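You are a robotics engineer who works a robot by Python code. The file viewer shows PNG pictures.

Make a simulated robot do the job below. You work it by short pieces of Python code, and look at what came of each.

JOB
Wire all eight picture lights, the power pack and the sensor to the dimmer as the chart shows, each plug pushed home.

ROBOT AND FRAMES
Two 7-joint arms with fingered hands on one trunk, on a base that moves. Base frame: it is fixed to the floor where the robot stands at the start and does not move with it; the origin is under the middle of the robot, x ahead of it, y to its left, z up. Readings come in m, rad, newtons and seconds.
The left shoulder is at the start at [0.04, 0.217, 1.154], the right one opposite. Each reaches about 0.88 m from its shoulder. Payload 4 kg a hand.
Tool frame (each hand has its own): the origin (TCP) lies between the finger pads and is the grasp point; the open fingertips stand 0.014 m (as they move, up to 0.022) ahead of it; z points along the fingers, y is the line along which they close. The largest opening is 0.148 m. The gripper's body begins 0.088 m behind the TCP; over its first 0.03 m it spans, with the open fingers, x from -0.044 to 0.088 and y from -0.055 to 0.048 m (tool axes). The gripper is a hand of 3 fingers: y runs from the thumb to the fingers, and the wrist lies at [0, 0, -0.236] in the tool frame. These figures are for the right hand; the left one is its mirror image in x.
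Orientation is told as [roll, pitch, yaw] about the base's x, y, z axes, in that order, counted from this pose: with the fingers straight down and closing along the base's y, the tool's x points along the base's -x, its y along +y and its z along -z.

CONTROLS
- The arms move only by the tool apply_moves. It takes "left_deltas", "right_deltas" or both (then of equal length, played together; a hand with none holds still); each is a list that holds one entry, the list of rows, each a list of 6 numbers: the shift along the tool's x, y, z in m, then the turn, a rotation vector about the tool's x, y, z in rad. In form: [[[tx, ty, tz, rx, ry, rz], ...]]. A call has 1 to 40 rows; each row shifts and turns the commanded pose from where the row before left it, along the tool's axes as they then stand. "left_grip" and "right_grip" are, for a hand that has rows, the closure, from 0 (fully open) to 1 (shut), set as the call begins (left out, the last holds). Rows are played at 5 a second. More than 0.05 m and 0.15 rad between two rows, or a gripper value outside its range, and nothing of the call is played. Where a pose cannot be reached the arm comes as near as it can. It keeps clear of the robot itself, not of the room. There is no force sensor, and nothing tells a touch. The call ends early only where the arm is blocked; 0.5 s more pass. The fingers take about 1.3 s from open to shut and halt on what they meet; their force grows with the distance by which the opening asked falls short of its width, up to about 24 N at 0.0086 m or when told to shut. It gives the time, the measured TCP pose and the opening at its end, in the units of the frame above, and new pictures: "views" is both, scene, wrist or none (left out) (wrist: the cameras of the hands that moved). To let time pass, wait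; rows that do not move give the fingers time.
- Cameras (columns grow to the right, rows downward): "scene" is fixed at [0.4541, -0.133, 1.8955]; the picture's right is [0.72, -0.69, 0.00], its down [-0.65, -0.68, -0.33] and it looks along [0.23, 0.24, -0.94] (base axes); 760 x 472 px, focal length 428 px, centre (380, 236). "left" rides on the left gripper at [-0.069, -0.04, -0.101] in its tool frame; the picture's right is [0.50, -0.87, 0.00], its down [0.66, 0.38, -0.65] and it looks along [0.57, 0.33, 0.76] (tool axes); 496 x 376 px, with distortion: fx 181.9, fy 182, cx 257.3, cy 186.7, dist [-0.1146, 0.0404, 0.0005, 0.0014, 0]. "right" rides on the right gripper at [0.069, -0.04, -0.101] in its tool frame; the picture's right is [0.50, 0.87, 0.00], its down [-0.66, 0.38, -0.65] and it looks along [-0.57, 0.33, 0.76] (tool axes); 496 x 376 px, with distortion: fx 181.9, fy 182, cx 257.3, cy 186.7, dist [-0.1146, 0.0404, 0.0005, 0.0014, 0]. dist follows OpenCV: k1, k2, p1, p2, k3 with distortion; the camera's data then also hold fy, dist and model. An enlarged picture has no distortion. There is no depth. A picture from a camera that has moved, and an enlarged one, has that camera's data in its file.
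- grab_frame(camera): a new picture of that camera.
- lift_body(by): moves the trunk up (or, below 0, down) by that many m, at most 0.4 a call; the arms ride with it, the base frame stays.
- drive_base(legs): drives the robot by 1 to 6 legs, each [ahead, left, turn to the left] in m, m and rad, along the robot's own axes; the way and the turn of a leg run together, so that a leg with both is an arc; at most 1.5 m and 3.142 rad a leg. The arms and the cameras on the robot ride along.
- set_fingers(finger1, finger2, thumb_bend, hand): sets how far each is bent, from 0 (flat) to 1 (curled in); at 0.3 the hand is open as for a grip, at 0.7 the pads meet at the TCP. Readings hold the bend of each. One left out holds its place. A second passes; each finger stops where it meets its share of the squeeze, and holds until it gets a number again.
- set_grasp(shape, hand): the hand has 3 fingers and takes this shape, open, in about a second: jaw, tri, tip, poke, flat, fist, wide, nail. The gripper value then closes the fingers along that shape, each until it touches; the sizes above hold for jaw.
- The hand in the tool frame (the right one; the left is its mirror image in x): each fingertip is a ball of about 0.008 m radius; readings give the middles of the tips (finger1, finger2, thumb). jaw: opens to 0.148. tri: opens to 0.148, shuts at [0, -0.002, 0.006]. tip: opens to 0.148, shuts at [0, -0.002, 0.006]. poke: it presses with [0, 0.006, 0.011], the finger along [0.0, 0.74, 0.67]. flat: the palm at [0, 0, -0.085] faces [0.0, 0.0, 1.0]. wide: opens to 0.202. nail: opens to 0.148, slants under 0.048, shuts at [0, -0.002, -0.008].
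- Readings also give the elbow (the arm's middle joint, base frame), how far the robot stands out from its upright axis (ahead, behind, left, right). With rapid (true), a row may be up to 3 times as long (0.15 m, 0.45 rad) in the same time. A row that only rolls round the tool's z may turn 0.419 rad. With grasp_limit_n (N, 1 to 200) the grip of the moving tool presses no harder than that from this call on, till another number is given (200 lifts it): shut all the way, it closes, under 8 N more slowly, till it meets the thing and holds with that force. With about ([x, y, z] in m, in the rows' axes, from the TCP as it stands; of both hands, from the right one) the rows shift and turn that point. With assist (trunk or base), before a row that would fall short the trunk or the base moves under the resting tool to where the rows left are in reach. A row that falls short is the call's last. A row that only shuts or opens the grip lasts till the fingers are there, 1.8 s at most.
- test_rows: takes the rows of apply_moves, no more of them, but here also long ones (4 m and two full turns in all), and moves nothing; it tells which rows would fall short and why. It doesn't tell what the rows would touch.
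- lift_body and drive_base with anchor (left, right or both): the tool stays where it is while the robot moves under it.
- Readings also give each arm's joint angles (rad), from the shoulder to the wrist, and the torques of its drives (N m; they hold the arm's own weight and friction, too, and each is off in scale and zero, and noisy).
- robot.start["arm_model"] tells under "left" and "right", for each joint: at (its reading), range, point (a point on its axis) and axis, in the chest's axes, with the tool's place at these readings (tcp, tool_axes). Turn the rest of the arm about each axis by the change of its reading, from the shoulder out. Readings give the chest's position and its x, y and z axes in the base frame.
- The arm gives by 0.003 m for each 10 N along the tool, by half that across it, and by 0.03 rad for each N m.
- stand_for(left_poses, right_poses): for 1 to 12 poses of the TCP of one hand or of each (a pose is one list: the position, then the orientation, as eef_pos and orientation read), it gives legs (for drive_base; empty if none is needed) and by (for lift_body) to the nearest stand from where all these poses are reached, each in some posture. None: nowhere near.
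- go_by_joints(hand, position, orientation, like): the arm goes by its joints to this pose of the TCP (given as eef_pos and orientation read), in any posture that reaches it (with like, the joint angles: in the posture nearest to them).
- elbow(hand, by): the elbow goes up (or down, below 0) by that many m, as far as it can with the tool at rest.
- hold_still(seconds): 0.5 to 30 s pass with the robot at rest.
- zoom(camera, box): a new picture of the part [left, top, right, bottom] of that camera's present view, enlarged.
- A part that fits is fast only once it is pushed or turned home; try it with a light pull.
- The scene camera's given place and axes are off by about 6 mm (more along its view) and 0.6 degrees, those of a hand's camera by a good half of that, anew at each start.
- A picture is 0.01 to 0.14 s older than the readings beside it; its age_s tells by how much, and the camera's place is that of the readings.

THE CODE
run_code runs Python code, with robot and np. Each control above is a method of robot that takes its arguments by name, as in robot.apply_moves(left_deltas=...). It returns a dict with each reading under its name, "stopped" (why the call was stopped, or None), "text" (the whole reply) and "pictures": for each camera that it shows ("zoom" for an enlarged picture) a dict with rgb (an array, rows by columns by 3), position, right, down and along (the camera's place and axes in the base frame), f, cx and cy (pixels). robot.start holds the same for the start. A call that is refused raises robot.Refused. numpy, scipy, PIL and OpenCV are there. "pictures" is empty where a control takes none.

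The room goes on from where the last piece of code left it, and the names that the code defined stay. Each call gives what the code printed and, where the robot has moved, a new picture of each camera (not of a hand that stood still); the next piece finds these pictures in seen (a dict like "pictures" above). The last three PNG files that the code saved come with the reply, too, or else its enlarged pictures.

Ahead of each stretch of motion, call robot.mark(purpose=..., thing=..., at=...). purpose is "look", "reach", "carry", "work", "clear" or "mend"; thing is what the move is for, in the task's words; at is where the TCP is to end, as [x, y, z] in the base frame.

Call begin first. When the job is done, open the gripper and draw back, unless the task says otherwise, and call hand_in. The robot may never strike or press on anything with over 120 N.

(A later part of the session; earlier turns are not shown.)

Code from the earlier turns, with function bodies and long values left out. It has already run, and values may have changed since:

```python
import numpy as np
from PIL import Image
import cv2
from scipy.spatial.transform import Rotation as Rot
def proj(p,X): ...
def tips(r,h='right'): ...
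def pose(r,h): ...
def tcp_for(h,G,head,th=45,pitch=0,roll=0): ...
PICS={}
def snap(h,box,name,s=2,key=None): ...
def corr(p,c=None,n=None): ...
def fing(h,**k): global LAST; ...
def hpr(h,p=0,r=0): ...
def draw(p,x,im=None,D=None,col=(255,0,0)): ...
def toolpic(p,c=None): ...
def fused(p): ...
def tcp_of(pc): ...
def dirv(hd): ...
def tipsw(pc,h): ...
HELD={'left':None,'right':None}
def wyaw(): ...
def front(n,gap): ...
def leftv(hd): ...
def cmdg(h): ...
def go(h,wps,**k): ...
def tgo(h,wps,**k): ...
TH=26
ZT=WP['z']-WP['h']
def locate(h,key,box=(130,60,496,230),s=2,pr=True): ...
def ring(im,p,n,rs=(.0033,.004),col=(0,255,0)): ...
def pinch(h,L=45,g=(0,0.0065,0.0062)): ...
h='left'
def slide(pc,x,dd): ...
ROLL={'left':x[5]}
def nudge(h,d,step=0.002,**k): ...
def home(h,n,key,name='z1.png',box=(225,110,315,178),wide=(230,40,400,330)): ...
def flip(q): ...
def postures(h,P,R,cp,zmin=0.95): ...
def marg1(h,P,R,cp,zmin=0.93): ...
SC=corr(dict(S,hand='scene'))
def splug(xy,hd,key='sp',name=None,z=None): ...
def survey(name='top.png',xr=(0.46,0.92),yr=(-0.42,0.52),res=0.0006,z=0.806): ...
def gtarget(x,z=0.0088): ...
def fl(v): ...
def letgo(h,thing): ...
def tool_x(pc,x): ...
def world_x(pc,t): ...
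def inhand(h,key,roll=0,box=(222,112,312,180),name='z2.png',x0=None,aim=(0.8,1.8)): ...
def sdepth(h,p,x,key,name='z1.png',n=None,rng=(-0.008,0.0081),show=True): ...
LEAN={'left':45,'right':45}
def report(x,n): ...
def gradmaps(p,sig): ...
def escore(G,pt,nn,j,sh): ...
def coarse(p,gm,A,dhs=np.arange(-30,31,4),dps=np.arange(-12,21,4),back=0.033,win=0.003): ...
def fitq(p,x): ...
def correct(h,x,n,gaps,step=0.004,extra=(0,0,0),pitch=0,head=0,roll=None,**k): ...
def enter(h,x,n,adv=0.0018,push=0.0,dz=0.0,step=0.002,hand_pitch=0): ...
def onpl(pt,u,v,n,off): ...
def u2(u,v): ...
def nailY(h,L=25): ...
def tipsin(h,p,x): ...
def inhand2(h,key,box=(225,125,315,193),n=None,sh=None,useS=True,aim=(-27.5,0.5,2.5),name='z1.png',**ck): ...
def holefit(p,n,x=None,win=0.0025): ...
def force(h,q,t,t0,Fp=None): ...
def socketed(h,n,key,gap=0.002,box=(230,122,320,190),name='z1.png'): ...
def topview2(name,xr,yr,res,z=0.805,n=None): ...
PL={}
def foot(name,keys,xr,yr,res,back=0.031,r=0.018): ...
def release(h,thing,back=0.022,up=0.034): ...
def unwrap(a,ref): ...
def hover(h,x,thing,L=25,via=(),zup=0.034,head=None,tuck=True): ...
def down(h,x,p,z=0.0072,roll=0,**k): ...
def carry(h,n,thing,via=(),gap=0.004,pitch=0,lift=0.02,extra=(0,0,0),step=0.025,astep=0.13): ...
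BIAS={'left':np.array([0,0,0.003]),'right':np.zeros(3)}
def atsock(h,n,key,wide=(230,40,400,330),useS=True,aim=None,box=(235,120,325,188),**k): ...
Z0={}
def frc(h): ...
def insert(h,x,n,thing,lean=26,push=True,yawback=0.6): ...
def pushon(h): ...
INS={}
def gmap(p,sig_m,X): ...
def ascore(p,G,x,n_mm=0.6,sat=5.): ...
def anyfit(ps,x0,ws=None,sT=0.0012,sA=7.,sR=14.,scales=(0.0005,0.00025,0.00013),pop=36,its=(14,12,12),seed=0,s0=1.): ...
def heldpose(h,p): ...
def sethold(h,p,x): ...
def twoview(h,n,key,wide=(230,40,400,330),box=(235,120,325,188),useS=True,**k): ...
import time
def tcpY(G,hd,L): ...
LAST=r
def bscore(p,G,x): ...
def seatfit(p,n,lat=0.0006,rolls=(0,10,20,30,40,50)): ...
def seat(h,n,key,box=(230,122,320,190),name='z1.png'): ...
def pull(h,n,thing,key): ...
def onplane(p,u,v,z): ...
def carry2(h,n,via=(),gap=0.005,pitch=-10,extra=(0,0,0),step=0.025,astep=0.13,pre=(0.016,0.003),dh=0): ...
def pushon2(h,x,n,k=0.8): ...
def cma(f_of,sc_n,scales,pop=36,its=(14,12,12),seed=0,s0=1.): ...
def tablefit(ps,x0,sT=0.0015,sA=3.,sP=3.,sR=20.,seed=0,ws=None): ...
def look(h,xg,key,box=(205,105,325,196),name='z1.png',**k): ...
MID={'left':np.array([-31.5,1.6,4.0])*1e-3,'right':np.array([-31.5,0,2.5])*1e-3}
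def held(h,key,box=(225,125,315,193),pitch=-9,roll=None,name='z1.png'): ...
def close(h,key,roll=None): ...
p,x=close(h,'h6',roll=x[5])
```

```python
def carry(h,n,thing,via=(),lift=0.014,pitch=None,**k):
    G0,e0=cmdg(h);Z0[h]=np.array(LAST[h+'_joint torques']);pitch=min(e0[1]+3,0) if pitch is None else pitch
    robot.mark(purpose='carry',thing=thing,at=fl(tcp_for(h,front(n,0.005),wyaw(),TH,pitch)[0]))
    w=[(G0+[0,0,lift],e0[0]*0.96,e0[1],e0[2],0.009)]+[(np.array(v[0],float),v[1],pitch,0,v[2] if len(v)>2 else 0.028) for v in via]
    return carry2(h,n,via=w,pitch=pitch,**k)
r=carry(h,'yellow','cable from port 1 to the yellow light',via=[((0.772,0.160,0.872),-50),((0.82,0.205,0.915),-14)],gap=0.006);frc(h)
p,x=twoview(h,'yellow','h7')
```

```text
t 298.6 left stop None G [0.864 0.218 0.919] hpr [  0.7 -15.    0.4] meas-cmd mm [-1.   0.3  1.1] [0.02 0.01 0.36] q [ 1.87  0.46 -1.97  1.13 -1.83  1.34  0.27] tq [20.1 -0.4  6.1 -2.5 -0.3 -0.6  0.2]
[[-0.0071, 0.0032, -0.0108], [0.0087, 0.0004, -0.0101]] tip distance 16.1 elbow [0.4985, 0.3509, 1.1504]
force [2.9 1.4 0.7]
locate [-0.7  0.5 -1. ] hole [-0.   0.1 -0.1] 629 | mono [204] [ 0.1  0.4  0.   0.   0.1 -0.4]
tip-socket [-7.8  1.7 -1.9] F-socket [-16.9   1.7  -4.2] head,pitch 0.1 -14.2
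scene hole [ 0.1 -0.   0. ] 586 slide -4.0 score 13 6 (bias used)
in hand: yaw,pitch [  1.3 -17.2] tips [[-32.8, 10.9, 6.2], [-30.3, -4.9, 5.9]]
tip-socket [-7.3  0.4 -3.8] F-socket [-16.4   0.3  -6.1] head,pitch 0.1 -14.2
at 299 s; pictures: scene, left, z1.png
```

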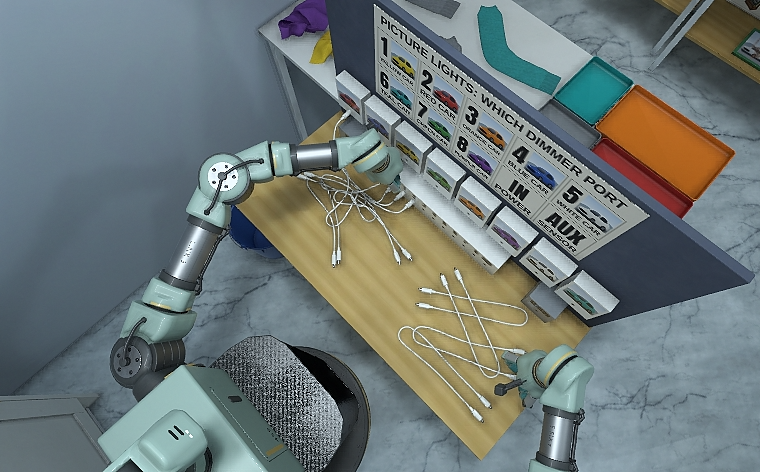

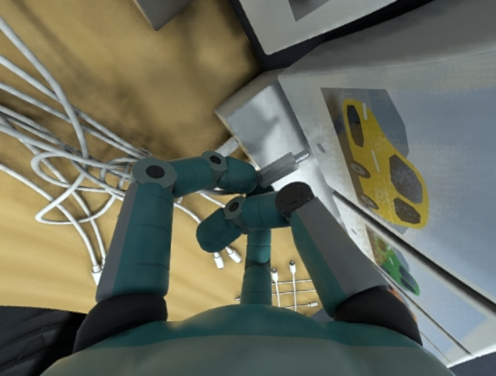

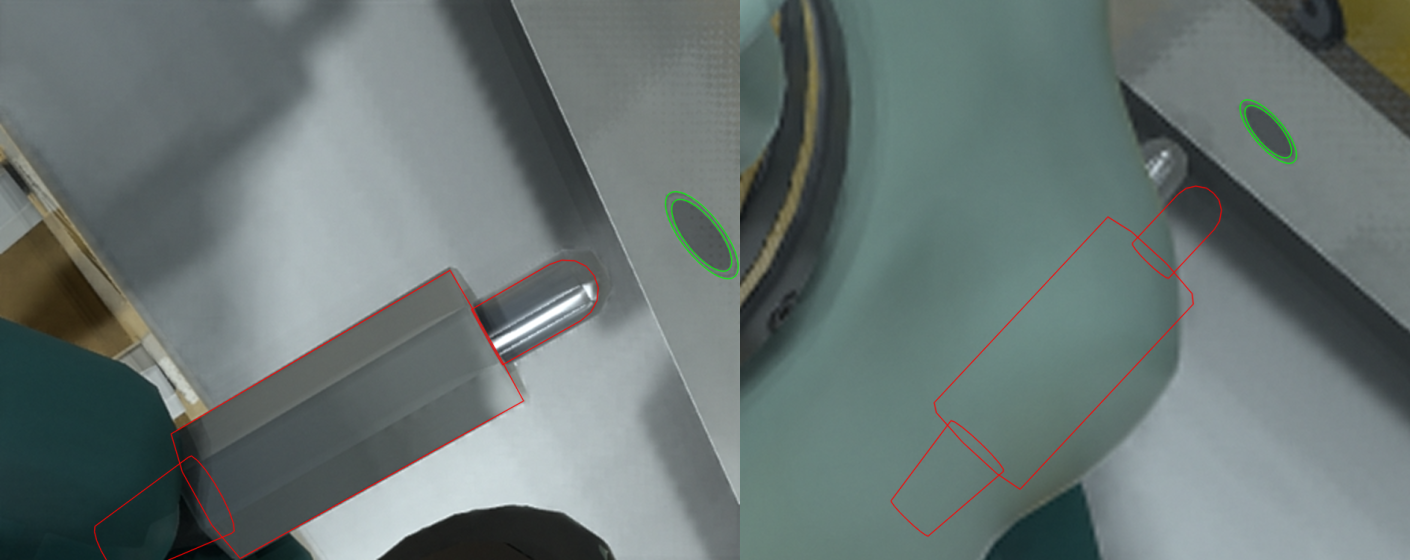

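```python
SB={'left':0.,'right':0.}
def twoview(h,n,key,wide=(230,40,400,330),box=(238,120,328,188),pitches=(0,-6,-12),wS=1.5,**k):
    if h=='right':wide=(496-wide[2]+18,wide[1],496-wide[0]+18,wide[3]);box=(496-box[2]+18,box[1],496-box[0]+18,box[3])
    sh,q=locate(h,key+'w',box=wide,pr=False);p=fused(snap(h,box,None,s=2,key=key));p['position']=p['position']+sh;x0=heldpose(h,p)
    e,sc=holefit(p,n,x0);print('locate',(sh*1e3).round(1),'hole',(e*1e3).round(1),round(sc),end=' ')
    if sc>60:p['position']=p['position']+e
    x0=heldpose(h,p);uv=proj(SC,x0[:3])[0];b=corr(snap('scene',[uv[0]-20,uv[1]-12,uv[0]+16,uv[1]+14],None,s=2,key=key+'s'))
    es,ss=holefit(b,n,x0,win=0.0015);print('scene hole',(es*1e3).round(1),round(ss))
    if ss>100:b['position']=b['position']+es
    Tw=tipsw(p,h);gm=(Tw[0]+Tw[1])/2;R_=[]
    for dp in pitches:
        xa=x0.copy();xa[4]+=dp;xa[:3]=gm-hpr(xa[3],xa[4])@MID[h]
        x1,q1,m=anyfit([p],xa,its=(10,8,6),**k);G=gmap(b,0.0003,x1[:3]);ds=np.arange(-0.005,0.0051,0.0004);S_=np.array([ascore(b,G,slide(p,x1,d))-(d/0.002)**2 for d in ds]);i=int(S_.argmax())
        x2,q2,m=anyfit([p,b],slide(p,x1,ds[i]),ws=[1,wS],scales=(0.00025,0.00013),its=(10,10),s0=0.35,sT=0.0015)
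        mid=(gm-x2[:3])@hpr(x2[3],x2[4]);tot=q2[0]+wS*q2[1]-1.2*(((mid-MID[h])/0.0012)**2).sum();R_.append((tot,x2));print(' mono',q1,round(x1[4],1),'slide',round(ds[i]*1e3,1),'both',q2,round(tot),'mid',(mid*1e3).round(1),end=' ');report(x2,n)
    x=max(R_,key=lambda a:a[0])[1]
    sethold(h,p,x);im=ring(draw(b,x),b,n);c=proj(b,x[:3])[0].astype(int);im=im[max(0,c[1]-330):c[1]+380,max(0,c[0]-520):c[0]+330]
    Image.fromarray(np.hstack([cv2.resize(ring(draw(p,x),p,n),(740,560),interpolation=cv2.INTER_AREA),cv2.resize(im,(int(im.shape[1]*560/im.shape[0]),560),interpolation=cv2.INTER_AREA)])).save('z1.png')
    report(x,n);globals()['SB_']=b;return p,x
t0=time.time();p,x=twoview(h,'yellow','h8');print(time.time()-t0)
```

```text
locate [-0.7  0.5 -1. ] hole [-0.   0.1 -0.1] 624 scene hole [0.1 0.1 0. ] 586
 mono [203] -14.0 slide -4.6 both [173, 29] 216 mid [-31.7   1.2   3.3] tip-socket [-8.6  4.6  2.3] F-socket [-17.4   4.1  -0.7] head,pitch 3.7 -19.0
 mono [203] -14.1 slide -5.0 both [143, 29] 176 mid [-32.   -0.2   0.9] tip-socket [-8.4  4.5  2.2] F-socket [-17.4   4.3  -0.2] head,pitch 1.6 -15.5
 mono [204] -15.5 slide -4.6 both [156, 28] 193 mid [-31.9   0.3   1.8] tip-socket [-8.4  4.5  2. ] F-socket [-17.3   4.2  -0.6] head,pitch 2.3 -16.5
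in hand: yaw,pitch [  5.  -21.9] tips [[-32.5, 9.2, 3.4], [-30.9, -6.8, 3.2]]
tip-socket [-8.6  4.6  2.3] F-socket [-17.4   4.1  -0.7] head,pitch 3.7 -19.0
31.59504461288452
at 299 s; pictures: z1.png
```

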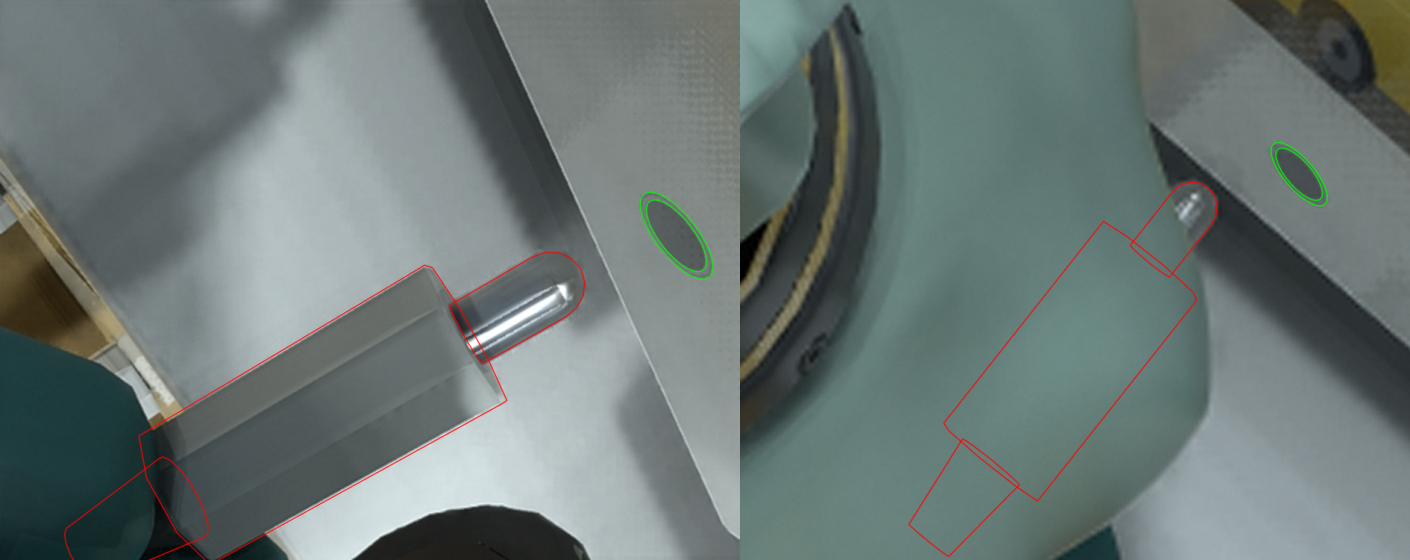

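```python
def inhole(h,n,key,**k):
    P,R=pose(LAST,h);T=np.array(LAST[h+'_fingertips']);W=hpr(wyaw(),-1);HELD[h]=((T[0]+T[1])/2-R.T@W@MID[h],R.T@W)
    return twoview(h,n,key,pitches=(0,),sA=6,**k)
r=insert(h,x,'yellow','plug in the yellow light',lean=26,push=False)
p,x=inhole(h,'yellow','h9')
```

```text
lean now 21.9 hand heading -1.2
t 301.6 None tcp [0.848 0.216 0.914] meas-cmd [-3.4 -2.7 -2.6] tq [23.1  1.   6.8 -3.8 -1.1 -1.3  0.2]
[[-0.0062, 0.0052, -0.0111], [0.0105, 0.0018, -0.0087]]
force [2.9 1.5 3.6]
locate [0. 0. 0.] hole [-0.2  0.7 -0.5] 425 scene hole [0.1 0.1 0. ] 314
 mono [192] -0.7 slide -4.2 both [167, 54] 245 mid [-32.9   0.4   3.2] tip-socket [ 2.7 -0.   0.1] F-socket [-6.6 -0.5 -0.7] head,pitch 2.9 -4.4
in hand: yaw,pitch [ 4.8 -3.3] tips [[-34.2, 8.9, 3.6], [-31.5, -8.1, 2.7]]
tip-socket [ 2.7 -0.   0.1] F-socket [-6.6 -0.5 -0.7] head,pitch 2.9 -4.4
at 302 s; pictures: scene, left, z1.png
```

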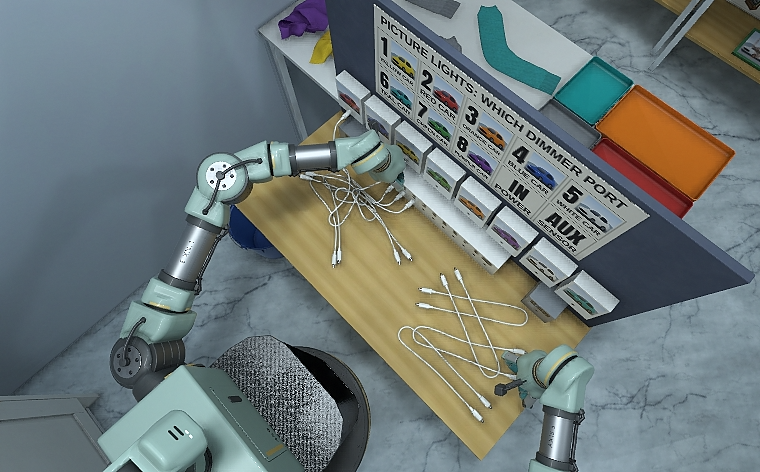

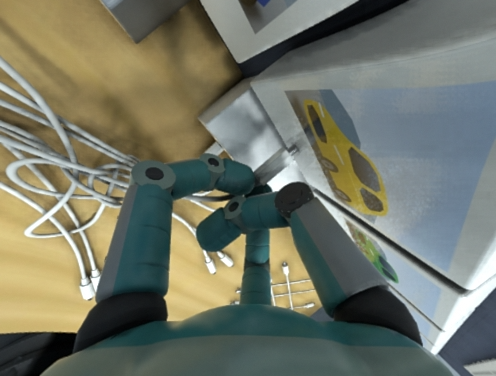

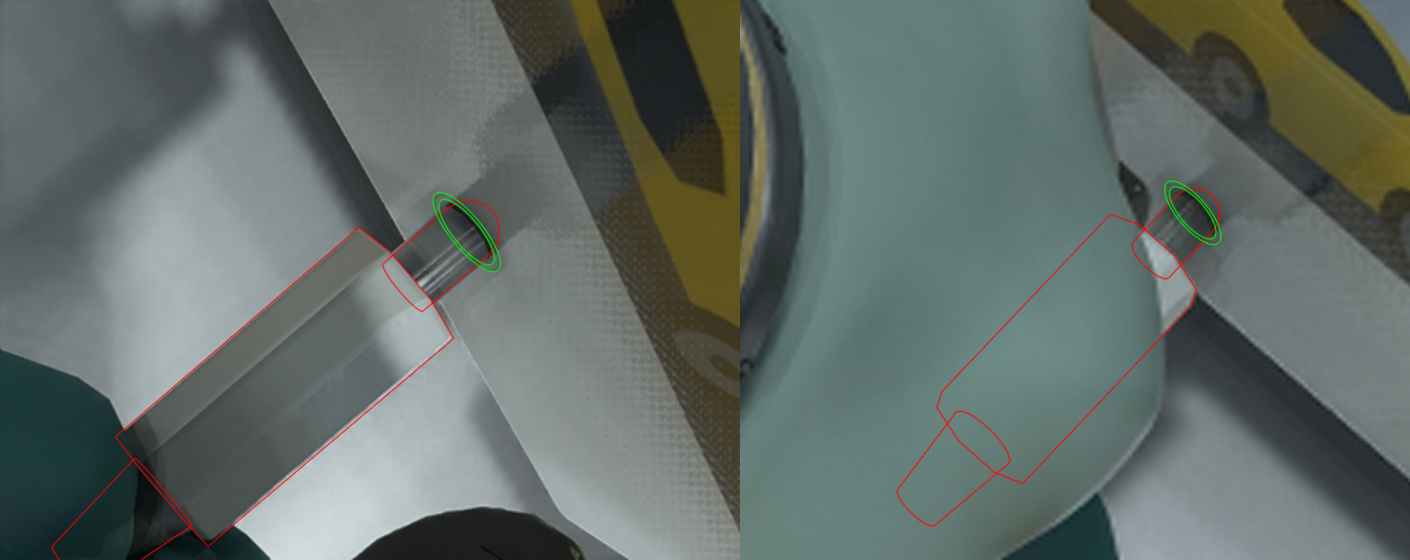

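```python
r=pushon2(h,x,'yellow',k=0.45)
_=seat(h,'yellow','h10')
```

```text
tail error [-0.   2.1  3.1]
t 303.6 None tcp [0.86  0.218 0.921] meas-cmd [-8.1 -1.7 -1.4] tq [23.4  0.2  6.7 -6.5 -2.3 -3.6  0.2]
[[-0.0061, 0.01, -0.0094], [0.0101, 0.0065, -0.0088]]
force [16.5  1.2  1.3]
hand gap -1.25 101 81  scene gap -2.0 2 0
at 304 s; pictures: scene, left, z1.png
```

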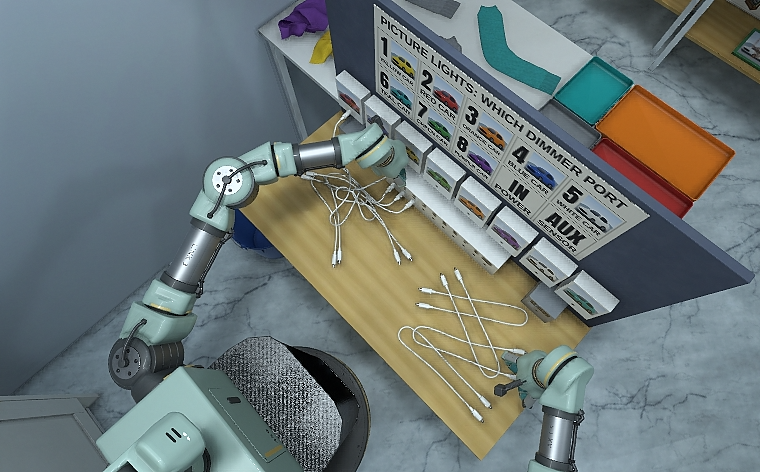

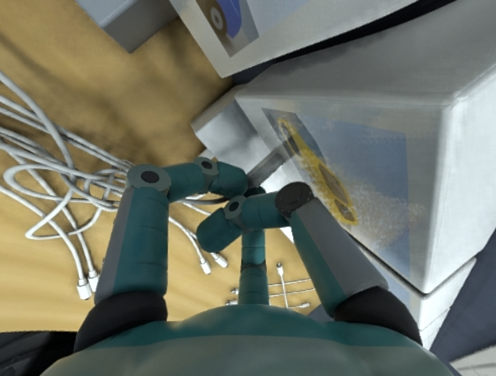

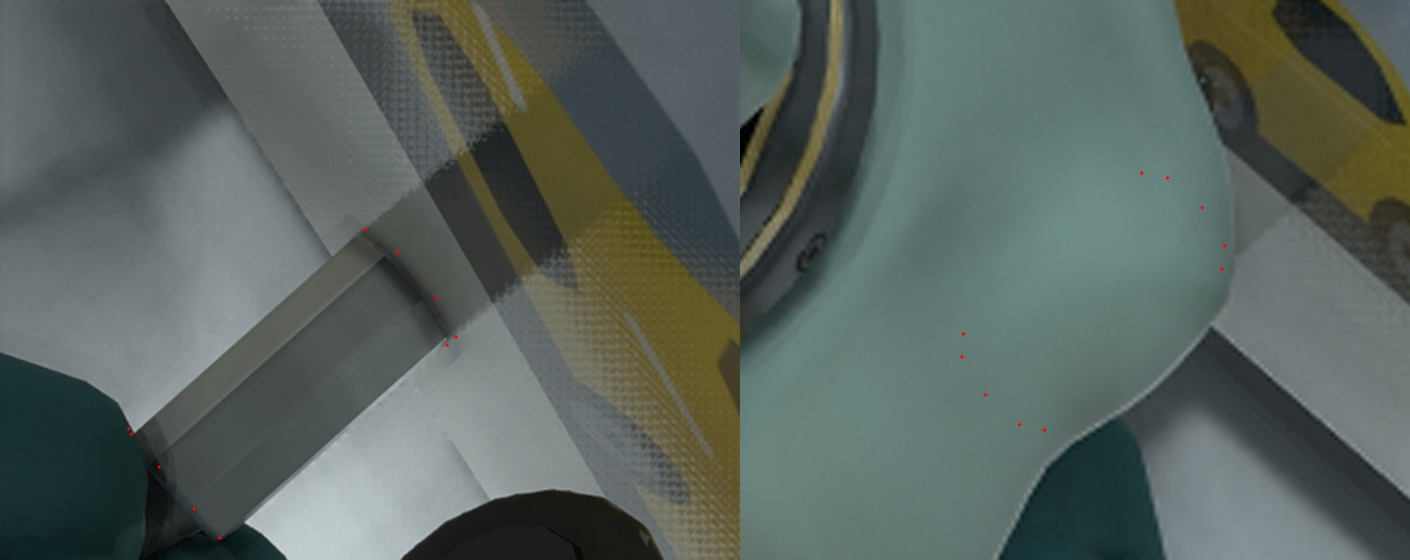

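```python
def pull(h,n,thing,key,d=0.0015):
    T2,R2,tl=INS[h];Pt=T2+dirv(wyaw())*d+[0,0,-0.0005]-R2@tl;robot.mark(purpose='work',thing='light pull on the '+thing,at=fl(Pt))
    r=tgo(h,[(Pt,R2,0.0055)]);frc(h);return seat(h,n,key)
_=pull(h,'yellow','plug in the yellow light','h11')
topview2('top.png',(0.52,0.92),(-0.04,0.54),0.0005)
```

```text
t 304.6 None tcp [0.853 0.219 0.916] meas-cmd [ 0.3 -0.7 -1.6] tq [21.2  0.9  5.7 -2.3 -0.2  0.1  0.2]
force [-4.3  1.8  2.1]
hand gap 0.25 117 85  scene gap 0.0 28 12
at 305 s; pictures: scene, left, z1.png, top.png
```

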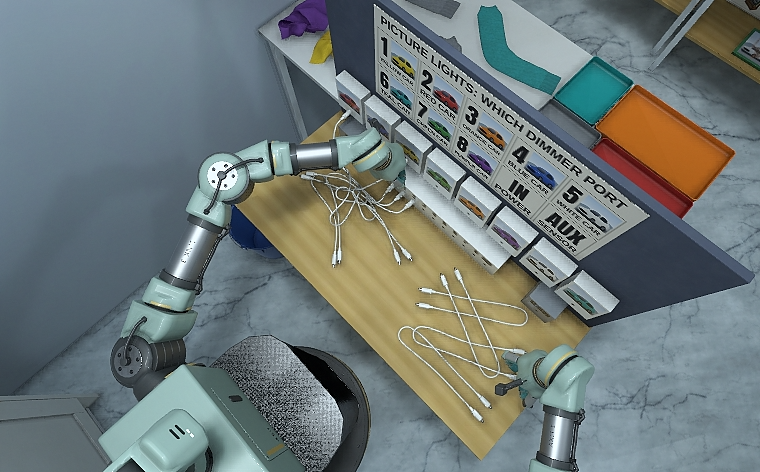

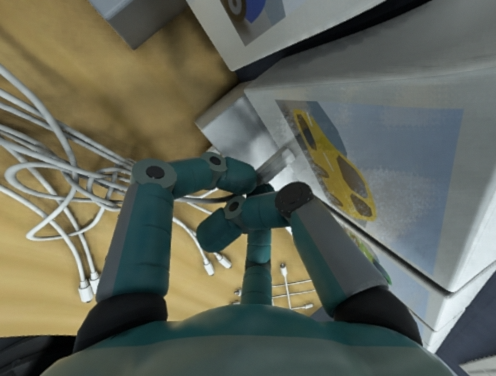

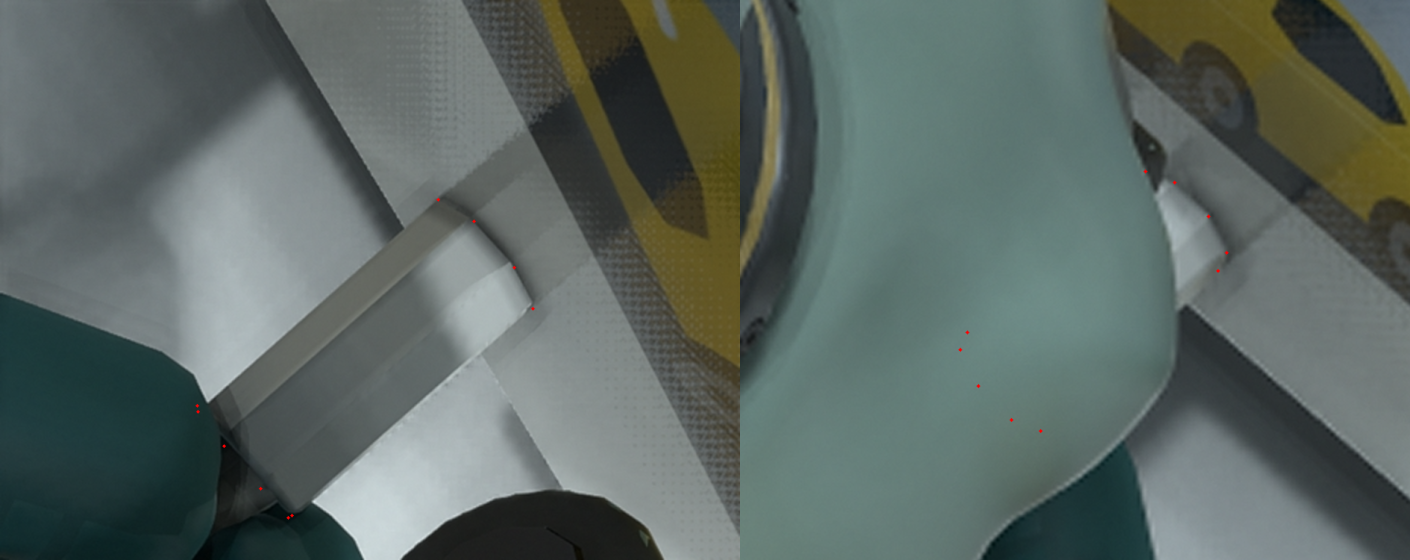

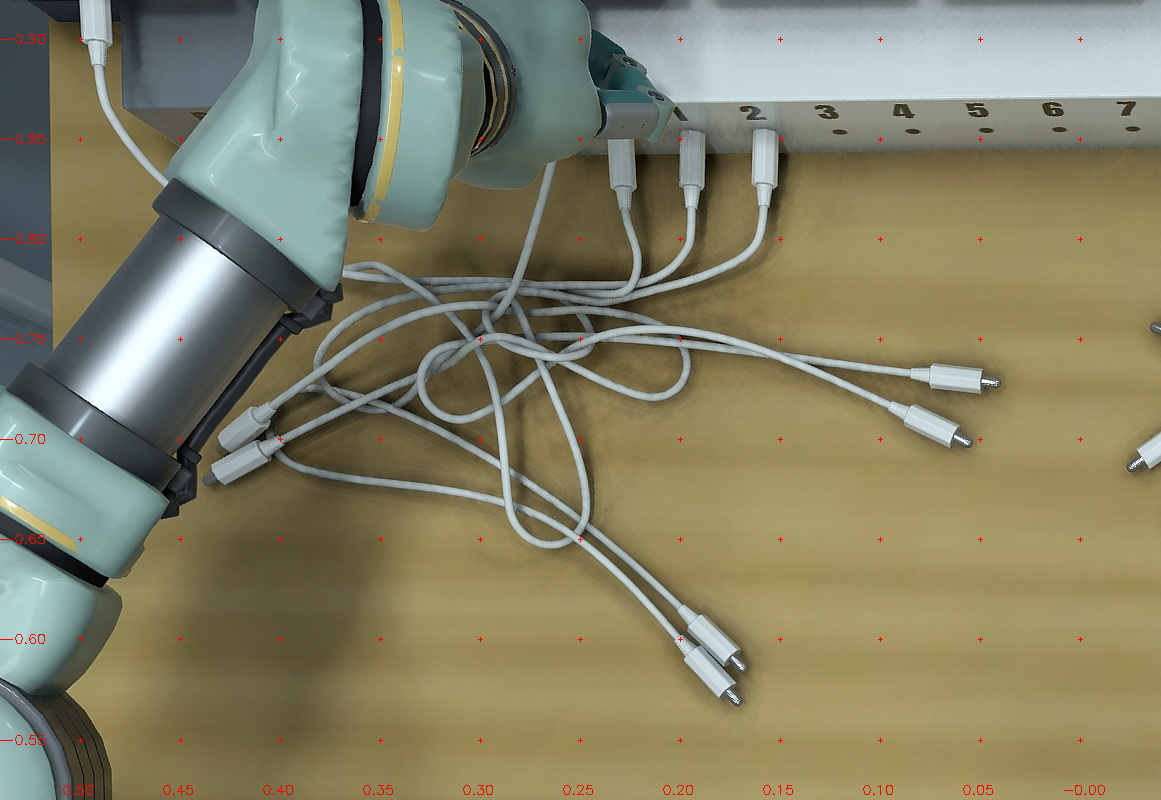

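```python
r=release(h,'plug in the yellow light')
print(r['left_fingertips'])
PL['E1'],im2=splug((0.729,0.048),-96,key='spE1')
PL['E2'],im3=splug((0.700,0.060),-118,key='spE2')
foot('top.png',['E1','E2'],(0.66,0.78),(0.02,0.18),0.00018,back=0.030,r=0.015)
pw=fused(snap(h,(80,80,400,320),None,s=2,key='i1'));im=pw['rgb'].copy()
for u in proj(pw,tipsw(pw,h)):cv2.circle(im,tuple(u.astype(int)),4,(255,0,0),-1)
Image.fromarray(im).save('z1.png')
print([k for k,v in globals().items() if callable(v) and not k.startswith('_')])
```

```text
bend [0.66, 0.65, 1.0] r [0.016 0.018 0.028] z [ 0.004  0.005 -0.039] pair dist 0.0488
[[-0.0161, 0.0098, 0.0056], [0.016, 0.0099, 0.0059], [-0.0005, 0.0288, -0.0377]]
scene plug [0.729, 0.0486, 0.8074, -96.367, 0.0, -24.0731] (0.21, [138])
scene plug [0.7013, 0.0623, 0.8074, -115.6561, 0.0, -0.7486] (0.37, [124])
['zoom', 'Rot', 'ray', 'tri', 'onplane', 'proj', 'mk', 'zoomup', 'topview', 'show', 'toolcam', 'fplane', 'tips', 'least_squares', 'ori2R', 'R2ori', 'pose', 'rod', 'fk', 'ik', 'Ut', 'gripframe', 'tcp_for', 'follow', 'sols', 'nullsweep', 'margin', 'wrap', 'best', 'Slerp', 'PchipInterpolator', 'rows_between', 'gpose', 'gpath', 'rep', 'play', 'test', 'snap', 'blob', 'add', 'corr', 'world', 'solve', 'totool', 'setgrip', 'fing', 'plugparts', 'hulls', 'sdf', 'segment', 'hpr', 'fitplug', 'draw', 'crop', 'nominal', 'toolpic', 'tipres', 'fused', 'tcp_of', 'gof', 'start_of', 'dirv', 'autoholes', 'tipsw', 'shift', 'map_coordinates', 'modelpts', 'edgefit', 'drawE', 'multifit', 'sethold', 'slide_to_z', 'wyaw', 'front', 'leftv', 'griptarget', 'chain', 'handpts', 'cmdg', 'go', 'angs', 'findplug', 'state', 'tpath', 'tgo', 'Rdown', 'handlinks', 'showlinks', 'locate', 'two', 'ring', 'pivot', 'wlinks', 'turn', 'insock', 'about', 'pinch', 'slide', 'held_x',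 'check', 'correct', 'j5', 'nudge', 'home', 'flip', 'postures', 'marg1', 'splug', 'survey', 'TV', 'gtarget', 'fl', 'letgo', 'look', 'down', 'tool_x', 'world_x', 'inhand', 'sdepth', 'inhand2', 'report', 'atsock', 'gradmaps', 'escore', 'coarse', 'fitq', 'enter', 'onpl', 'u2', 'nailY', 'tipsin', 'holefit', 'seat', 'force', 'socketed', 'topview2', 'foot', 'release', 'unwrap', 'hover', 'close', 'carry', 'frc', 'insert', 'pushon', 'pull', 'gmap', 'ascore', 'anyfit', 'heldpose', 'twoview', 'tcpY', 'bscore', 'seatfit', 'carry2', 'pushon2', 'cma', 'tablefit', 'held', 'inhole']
at 307 s; pictures: scene, left, top.png, z1.png
```

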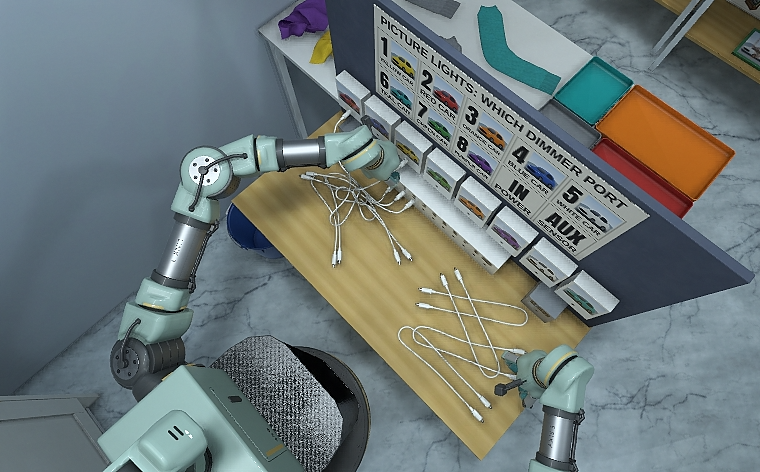

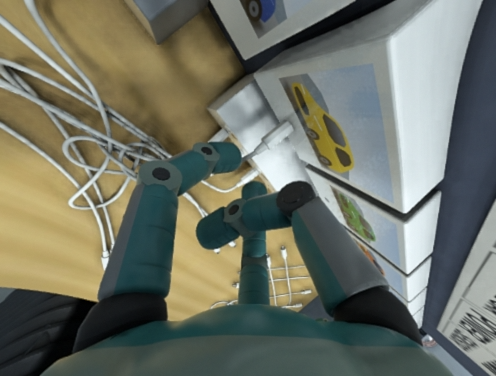

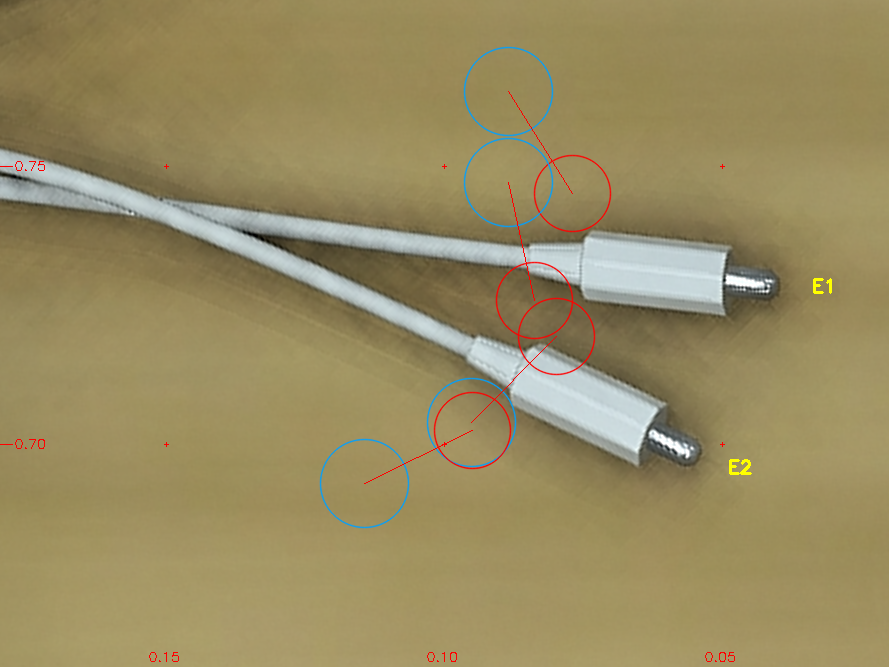

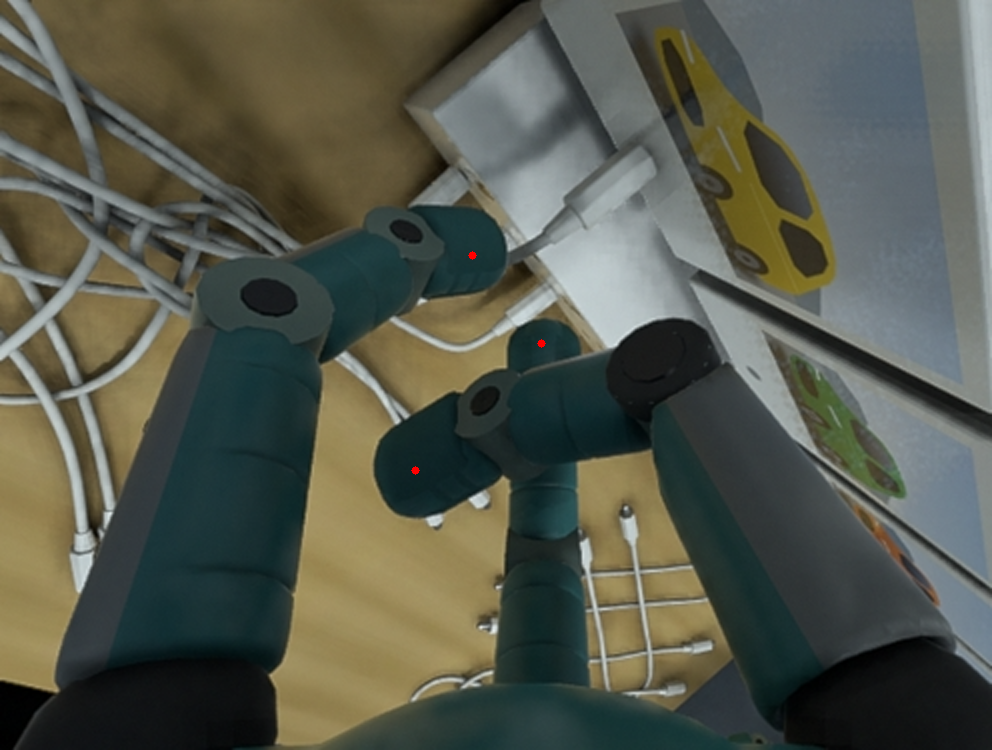

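```python
def jointtool(pc,u,v,off=0.0085):
    pt=toolpic(pc);d=np.array(pt['along'])+(u-pt['cx'])/pt['f']*np.array(pt['right'])+(v-pt['cy'])/pt['f']*np.array(pt['down']);nrm=np.array([-0.5,-0.866,0]);o=np.array(pt['position'])
    X=o+d*(off-o@nrm)/(d@nrm);return round(X@np.array([-0.866,0.5,0])*1e3,1),round(X[2]*1e3,1)
print('open 0.64: distal joint r,z',jointtool(pw,405,231),'mid',jointtool(pw,268,296))
p3=fused(PICS['h3']);print('nail: distal',jointtool(p3,362,408),'mid',jointtool(p3,114,464))
```

```text
open 0.64: distal joint r,z (np.float64(34.9), np.float64(-10.7)) mid (np.float64(48.1), np.float64(-40.3))
nail: distal (np.float64(35.5), np.float64(-16.0)) mid (np.float64(54.6), np.float64(-42.5))
at 307 s; pictures: none, as the robot has not moved
```

```python
def openY(h,L=5):
    LEAN[h]=L;T=np.array(LAST[h+'_fingertips']);pinch(h,L,g=(0,(T[0,1]+T[1,1])/2,(T[0,2]+T[1,2])/2))
x=PL['E2'];hd=x[3];u=dirv(hd);l=leftv(hd);openY(h,5)
Gs=np.r_[(x[:3]-0.009*u)[:2],ZT+0.0155];robot.mark(purpose='reach',thing='plug for port 3, to slide it clear of its twin',at=fl(tcp_for(h,Gs,hd,TH)[0]))
G0,e0=cmdg(h);print(G0,e0)
r=go(h,[(np.array([0.765,0.15,0.925]),-50,e0[1]*0.5,0,0.035),(Gs+[0,0,0.022]+0.003*l,hd,0,0,0.028)],astep=0.14)
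pw=fused(snap(h,(150,80,350,230),None,s=2,key='i2'));im=pw['rgb'].copy()
for k in('E1','E2'):im=draw(pw,PL[k],im)
Image.fromarray(im).save('z1.png');tipsin(h,pw,x);_=seat(None,'yellow','i2r',name='z2.png')
```

```text
[0.824 0.22  0.942] [ -1.334 -21.074   0.082]
t 310.8 left stop None G [0.707 0.069 0.836] hpr [-115.7    0.4    0.2] meas-cmd mm [-0.9 -0.6 -2.7] [-0.07  0.36  0.17] q [ 1.81  0.26 -1.96  1.29 -1.63  1.54 -1.54] tq [19.2  1.1  5.8 -2.5  0.1  0.   0.1]
tips in plug frame [[-7.5, 18.8, 28.4], [-7.6, -13.3, 28.0]]
scene gap 0.25 119 97
at 311 s; pictures: scene, left, z1.png, z2.png
```

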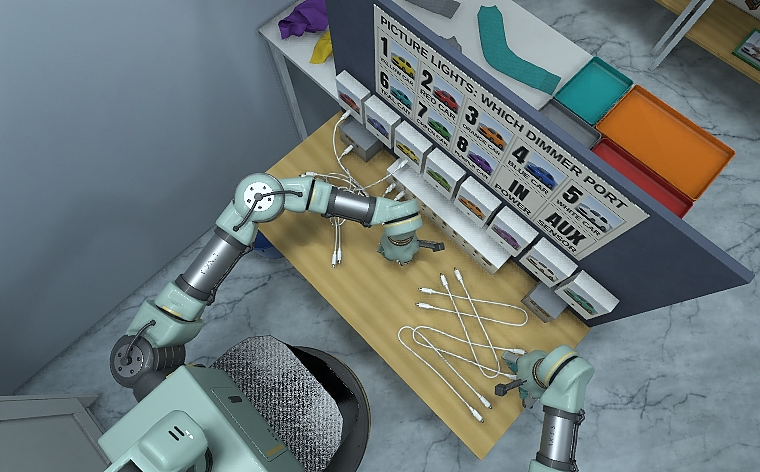

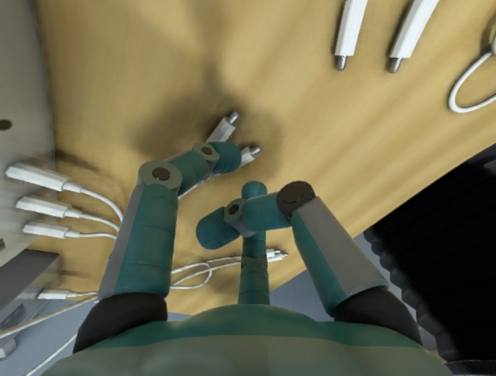

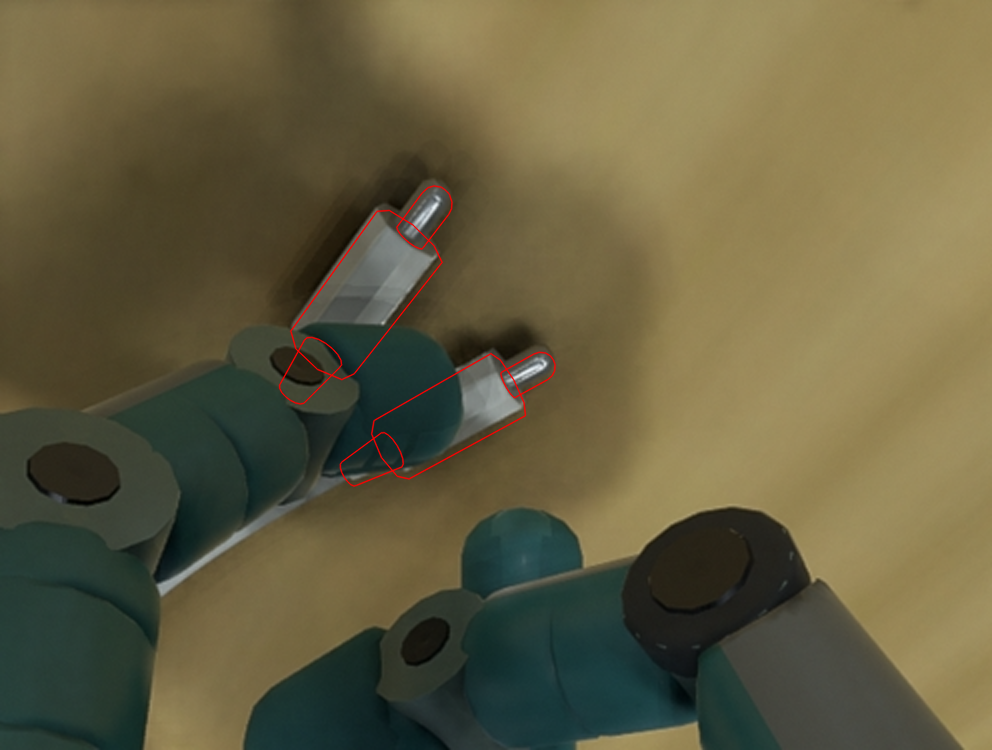

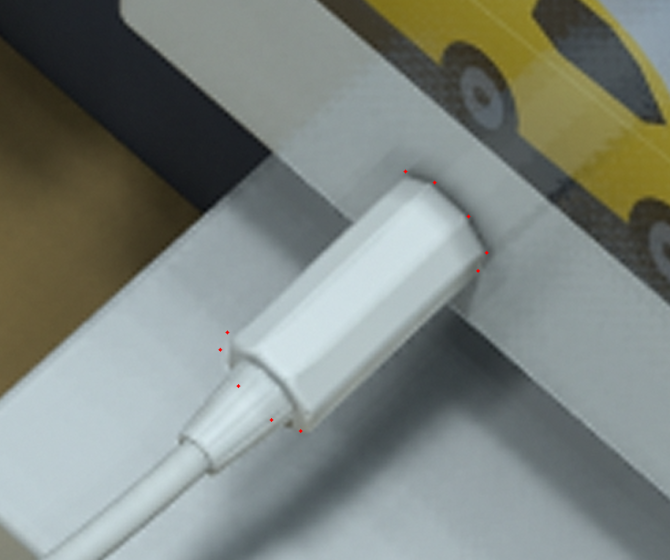

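```python
dz=np.array([0,0,0.0022]);l2=leftv(hd-7);Ge=Gs-0.006*l-0.027*l2+[0,0,-0.005]+dz-0.001*u
robot.mark(purpose='work',thing='slide the plug for port 3 clear of its twin',at=fl(tcp_for(h,Ge,hd-10,TH)[0]))
t0=np.array(LAST[h+'_joint torques'])
r=go(h,[(Gs+dz+[0,0,0.002]+0.001*l,hd,0,0,0.01),(Gs-0.006*l+[0,0,-0.005]+dz,hd-1,0,0,0.005),(Ge,hd-10,0,0,0.007),(Ge+0.002*l2+[0,0,0.022],hd-11,0,0,0.011)])
xg=np.r_[(Ge+0.009*dirv(hd-13)+0.002*l2)[:2],0.8074,hd-13,0,0]
nailY(h,25);Gh=gtarget(xg,0.0083)+[0,0,0.0365]-0.004*dirv(xg[3]);robot.mark(purpose='reach',thing='plug for port 3',at=fl(tcp_for(h,gtarget(xg),xg[3],TH)[0]))
r=go(h,[(Gh,xg[3],0,0,0.015)],left_grip=0.905);tips(r,h);r=fing(h,thumb_bend=1.0)
pw=fused(snap(h,(150,80,350,230),None,s=2,key='i3'));Image.fromarray(draw(pw,xg)).save('z1.png')
```

```text
t 313.3 left stop None G [0.678 0.086 0.834] hpr [-126.4    0.6   -0.1] meas-cmd mm [-1.4 -1.  -2.1] [ 0.21  0.59 -0.11] q [ 1.86  0.33 -2.    1.46 -1.61  1.49 -1.64] tq [19.   0.7  6.2 -2.6  0.1  0.   0.1]
t 314.3 left stop None G [0.693 0.106 0.844] hpr [-128.7    0.3    0.1] meas-cmd mm [-2.1 -1.1 -2.6] [-0.02  0.31  0.06] q [ 1.73  0.4  -1.91  1.15 -1.38  1.65 -2.12] tq [19.7  1.2  6.2 -1.9  0.5  0.1  0.2]
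bend [0.72, 0.71, 0.6] r [0.014 0.015 0.015] z [-0.008 -0.007 -0.008] pair dist 0.0247
bend [0.71, 0.71, 0.99] r [0.015 0.015 0.026] z [-0.009 -0.007 -0.035] pair dist 0.0341
at 315 s; pictures: scene, left, z1.png
```

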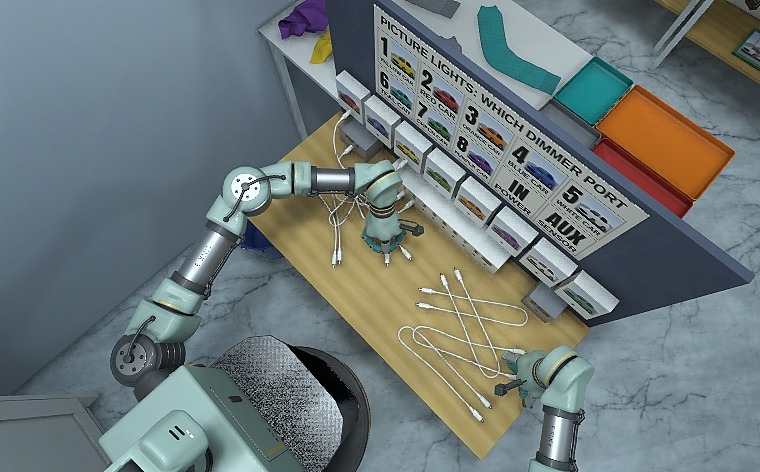

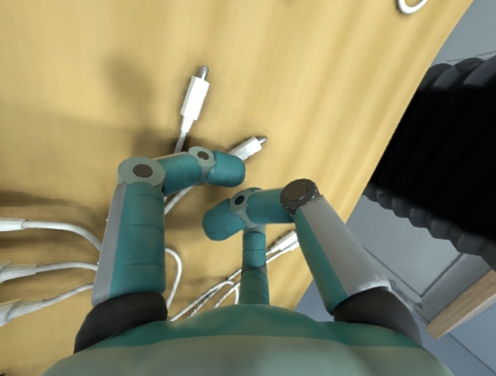

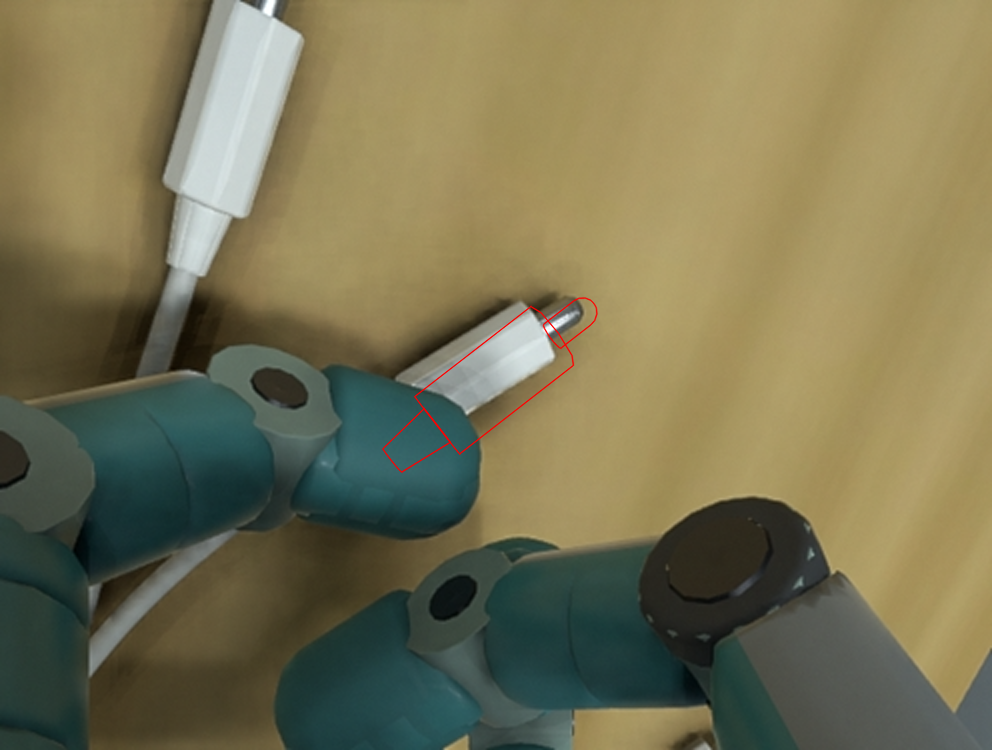

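```python
def zfor(x):
    rz=x[2]-0.8074+0.030*np.sin(np.radians(x[4]));return 0.0091+rz if rz>0.0009 else 0.0074
xg[:2]=onplane(pw,540,328,0.8074)[:2];xg[3]-=4
p,x=look(h,xg,'i4',name='z0.png',sT=0.002,sA=4);tipsin(h,p,x)
r=down(h,x,p,z=zfor(x))
p,x=look(h,x,'i5',box=(215,115,325,198));t=tipsin(h,p,x)
```

```text
hand plug [0.6768, 0.0803, 0.8074, -134.6712, -1.3181, -23.3835] [[223], [224]] vs guess [ 0.5  0.7  0.  -2.  -1.3 -0. ]
tips in plug frame [[-30.4, 6.5, 36.5], [-27.5, -18.8, 35.0]]
t 317.1 left stop None G [0.699 0.101 0.81 ] hpr [-134.7    0.    -0.2] meas-cmd mm [ 0.3 -1.1 -0.2] [ 0.01  0.27 -0.08] q [ 1.66  0.33 -1.93  1.03 -1.39  1.68 -2.3 ] tq [18.3 -0.   4.8 -1.9  0.2 -0.1  0.2]
force [ 0.  -0.8 -3.6] [[-0.0119, 0.0072, -0.0085], [0.013, 0.0073, -0.008]]
hand plug [0.6779, 0.0795, 0.8074, -135.2367, -0.936, -29.074] [[205], [206]] vs guess [ 1.1 -0.8  0.  -0.6  0.4 -0. ]
tips in plug frame [[-30.3, 11.5, 1.6], [-29.9, -13.4, 1.2]]
at 317 s; pictures: scene, left, z0.png, z1.png
```

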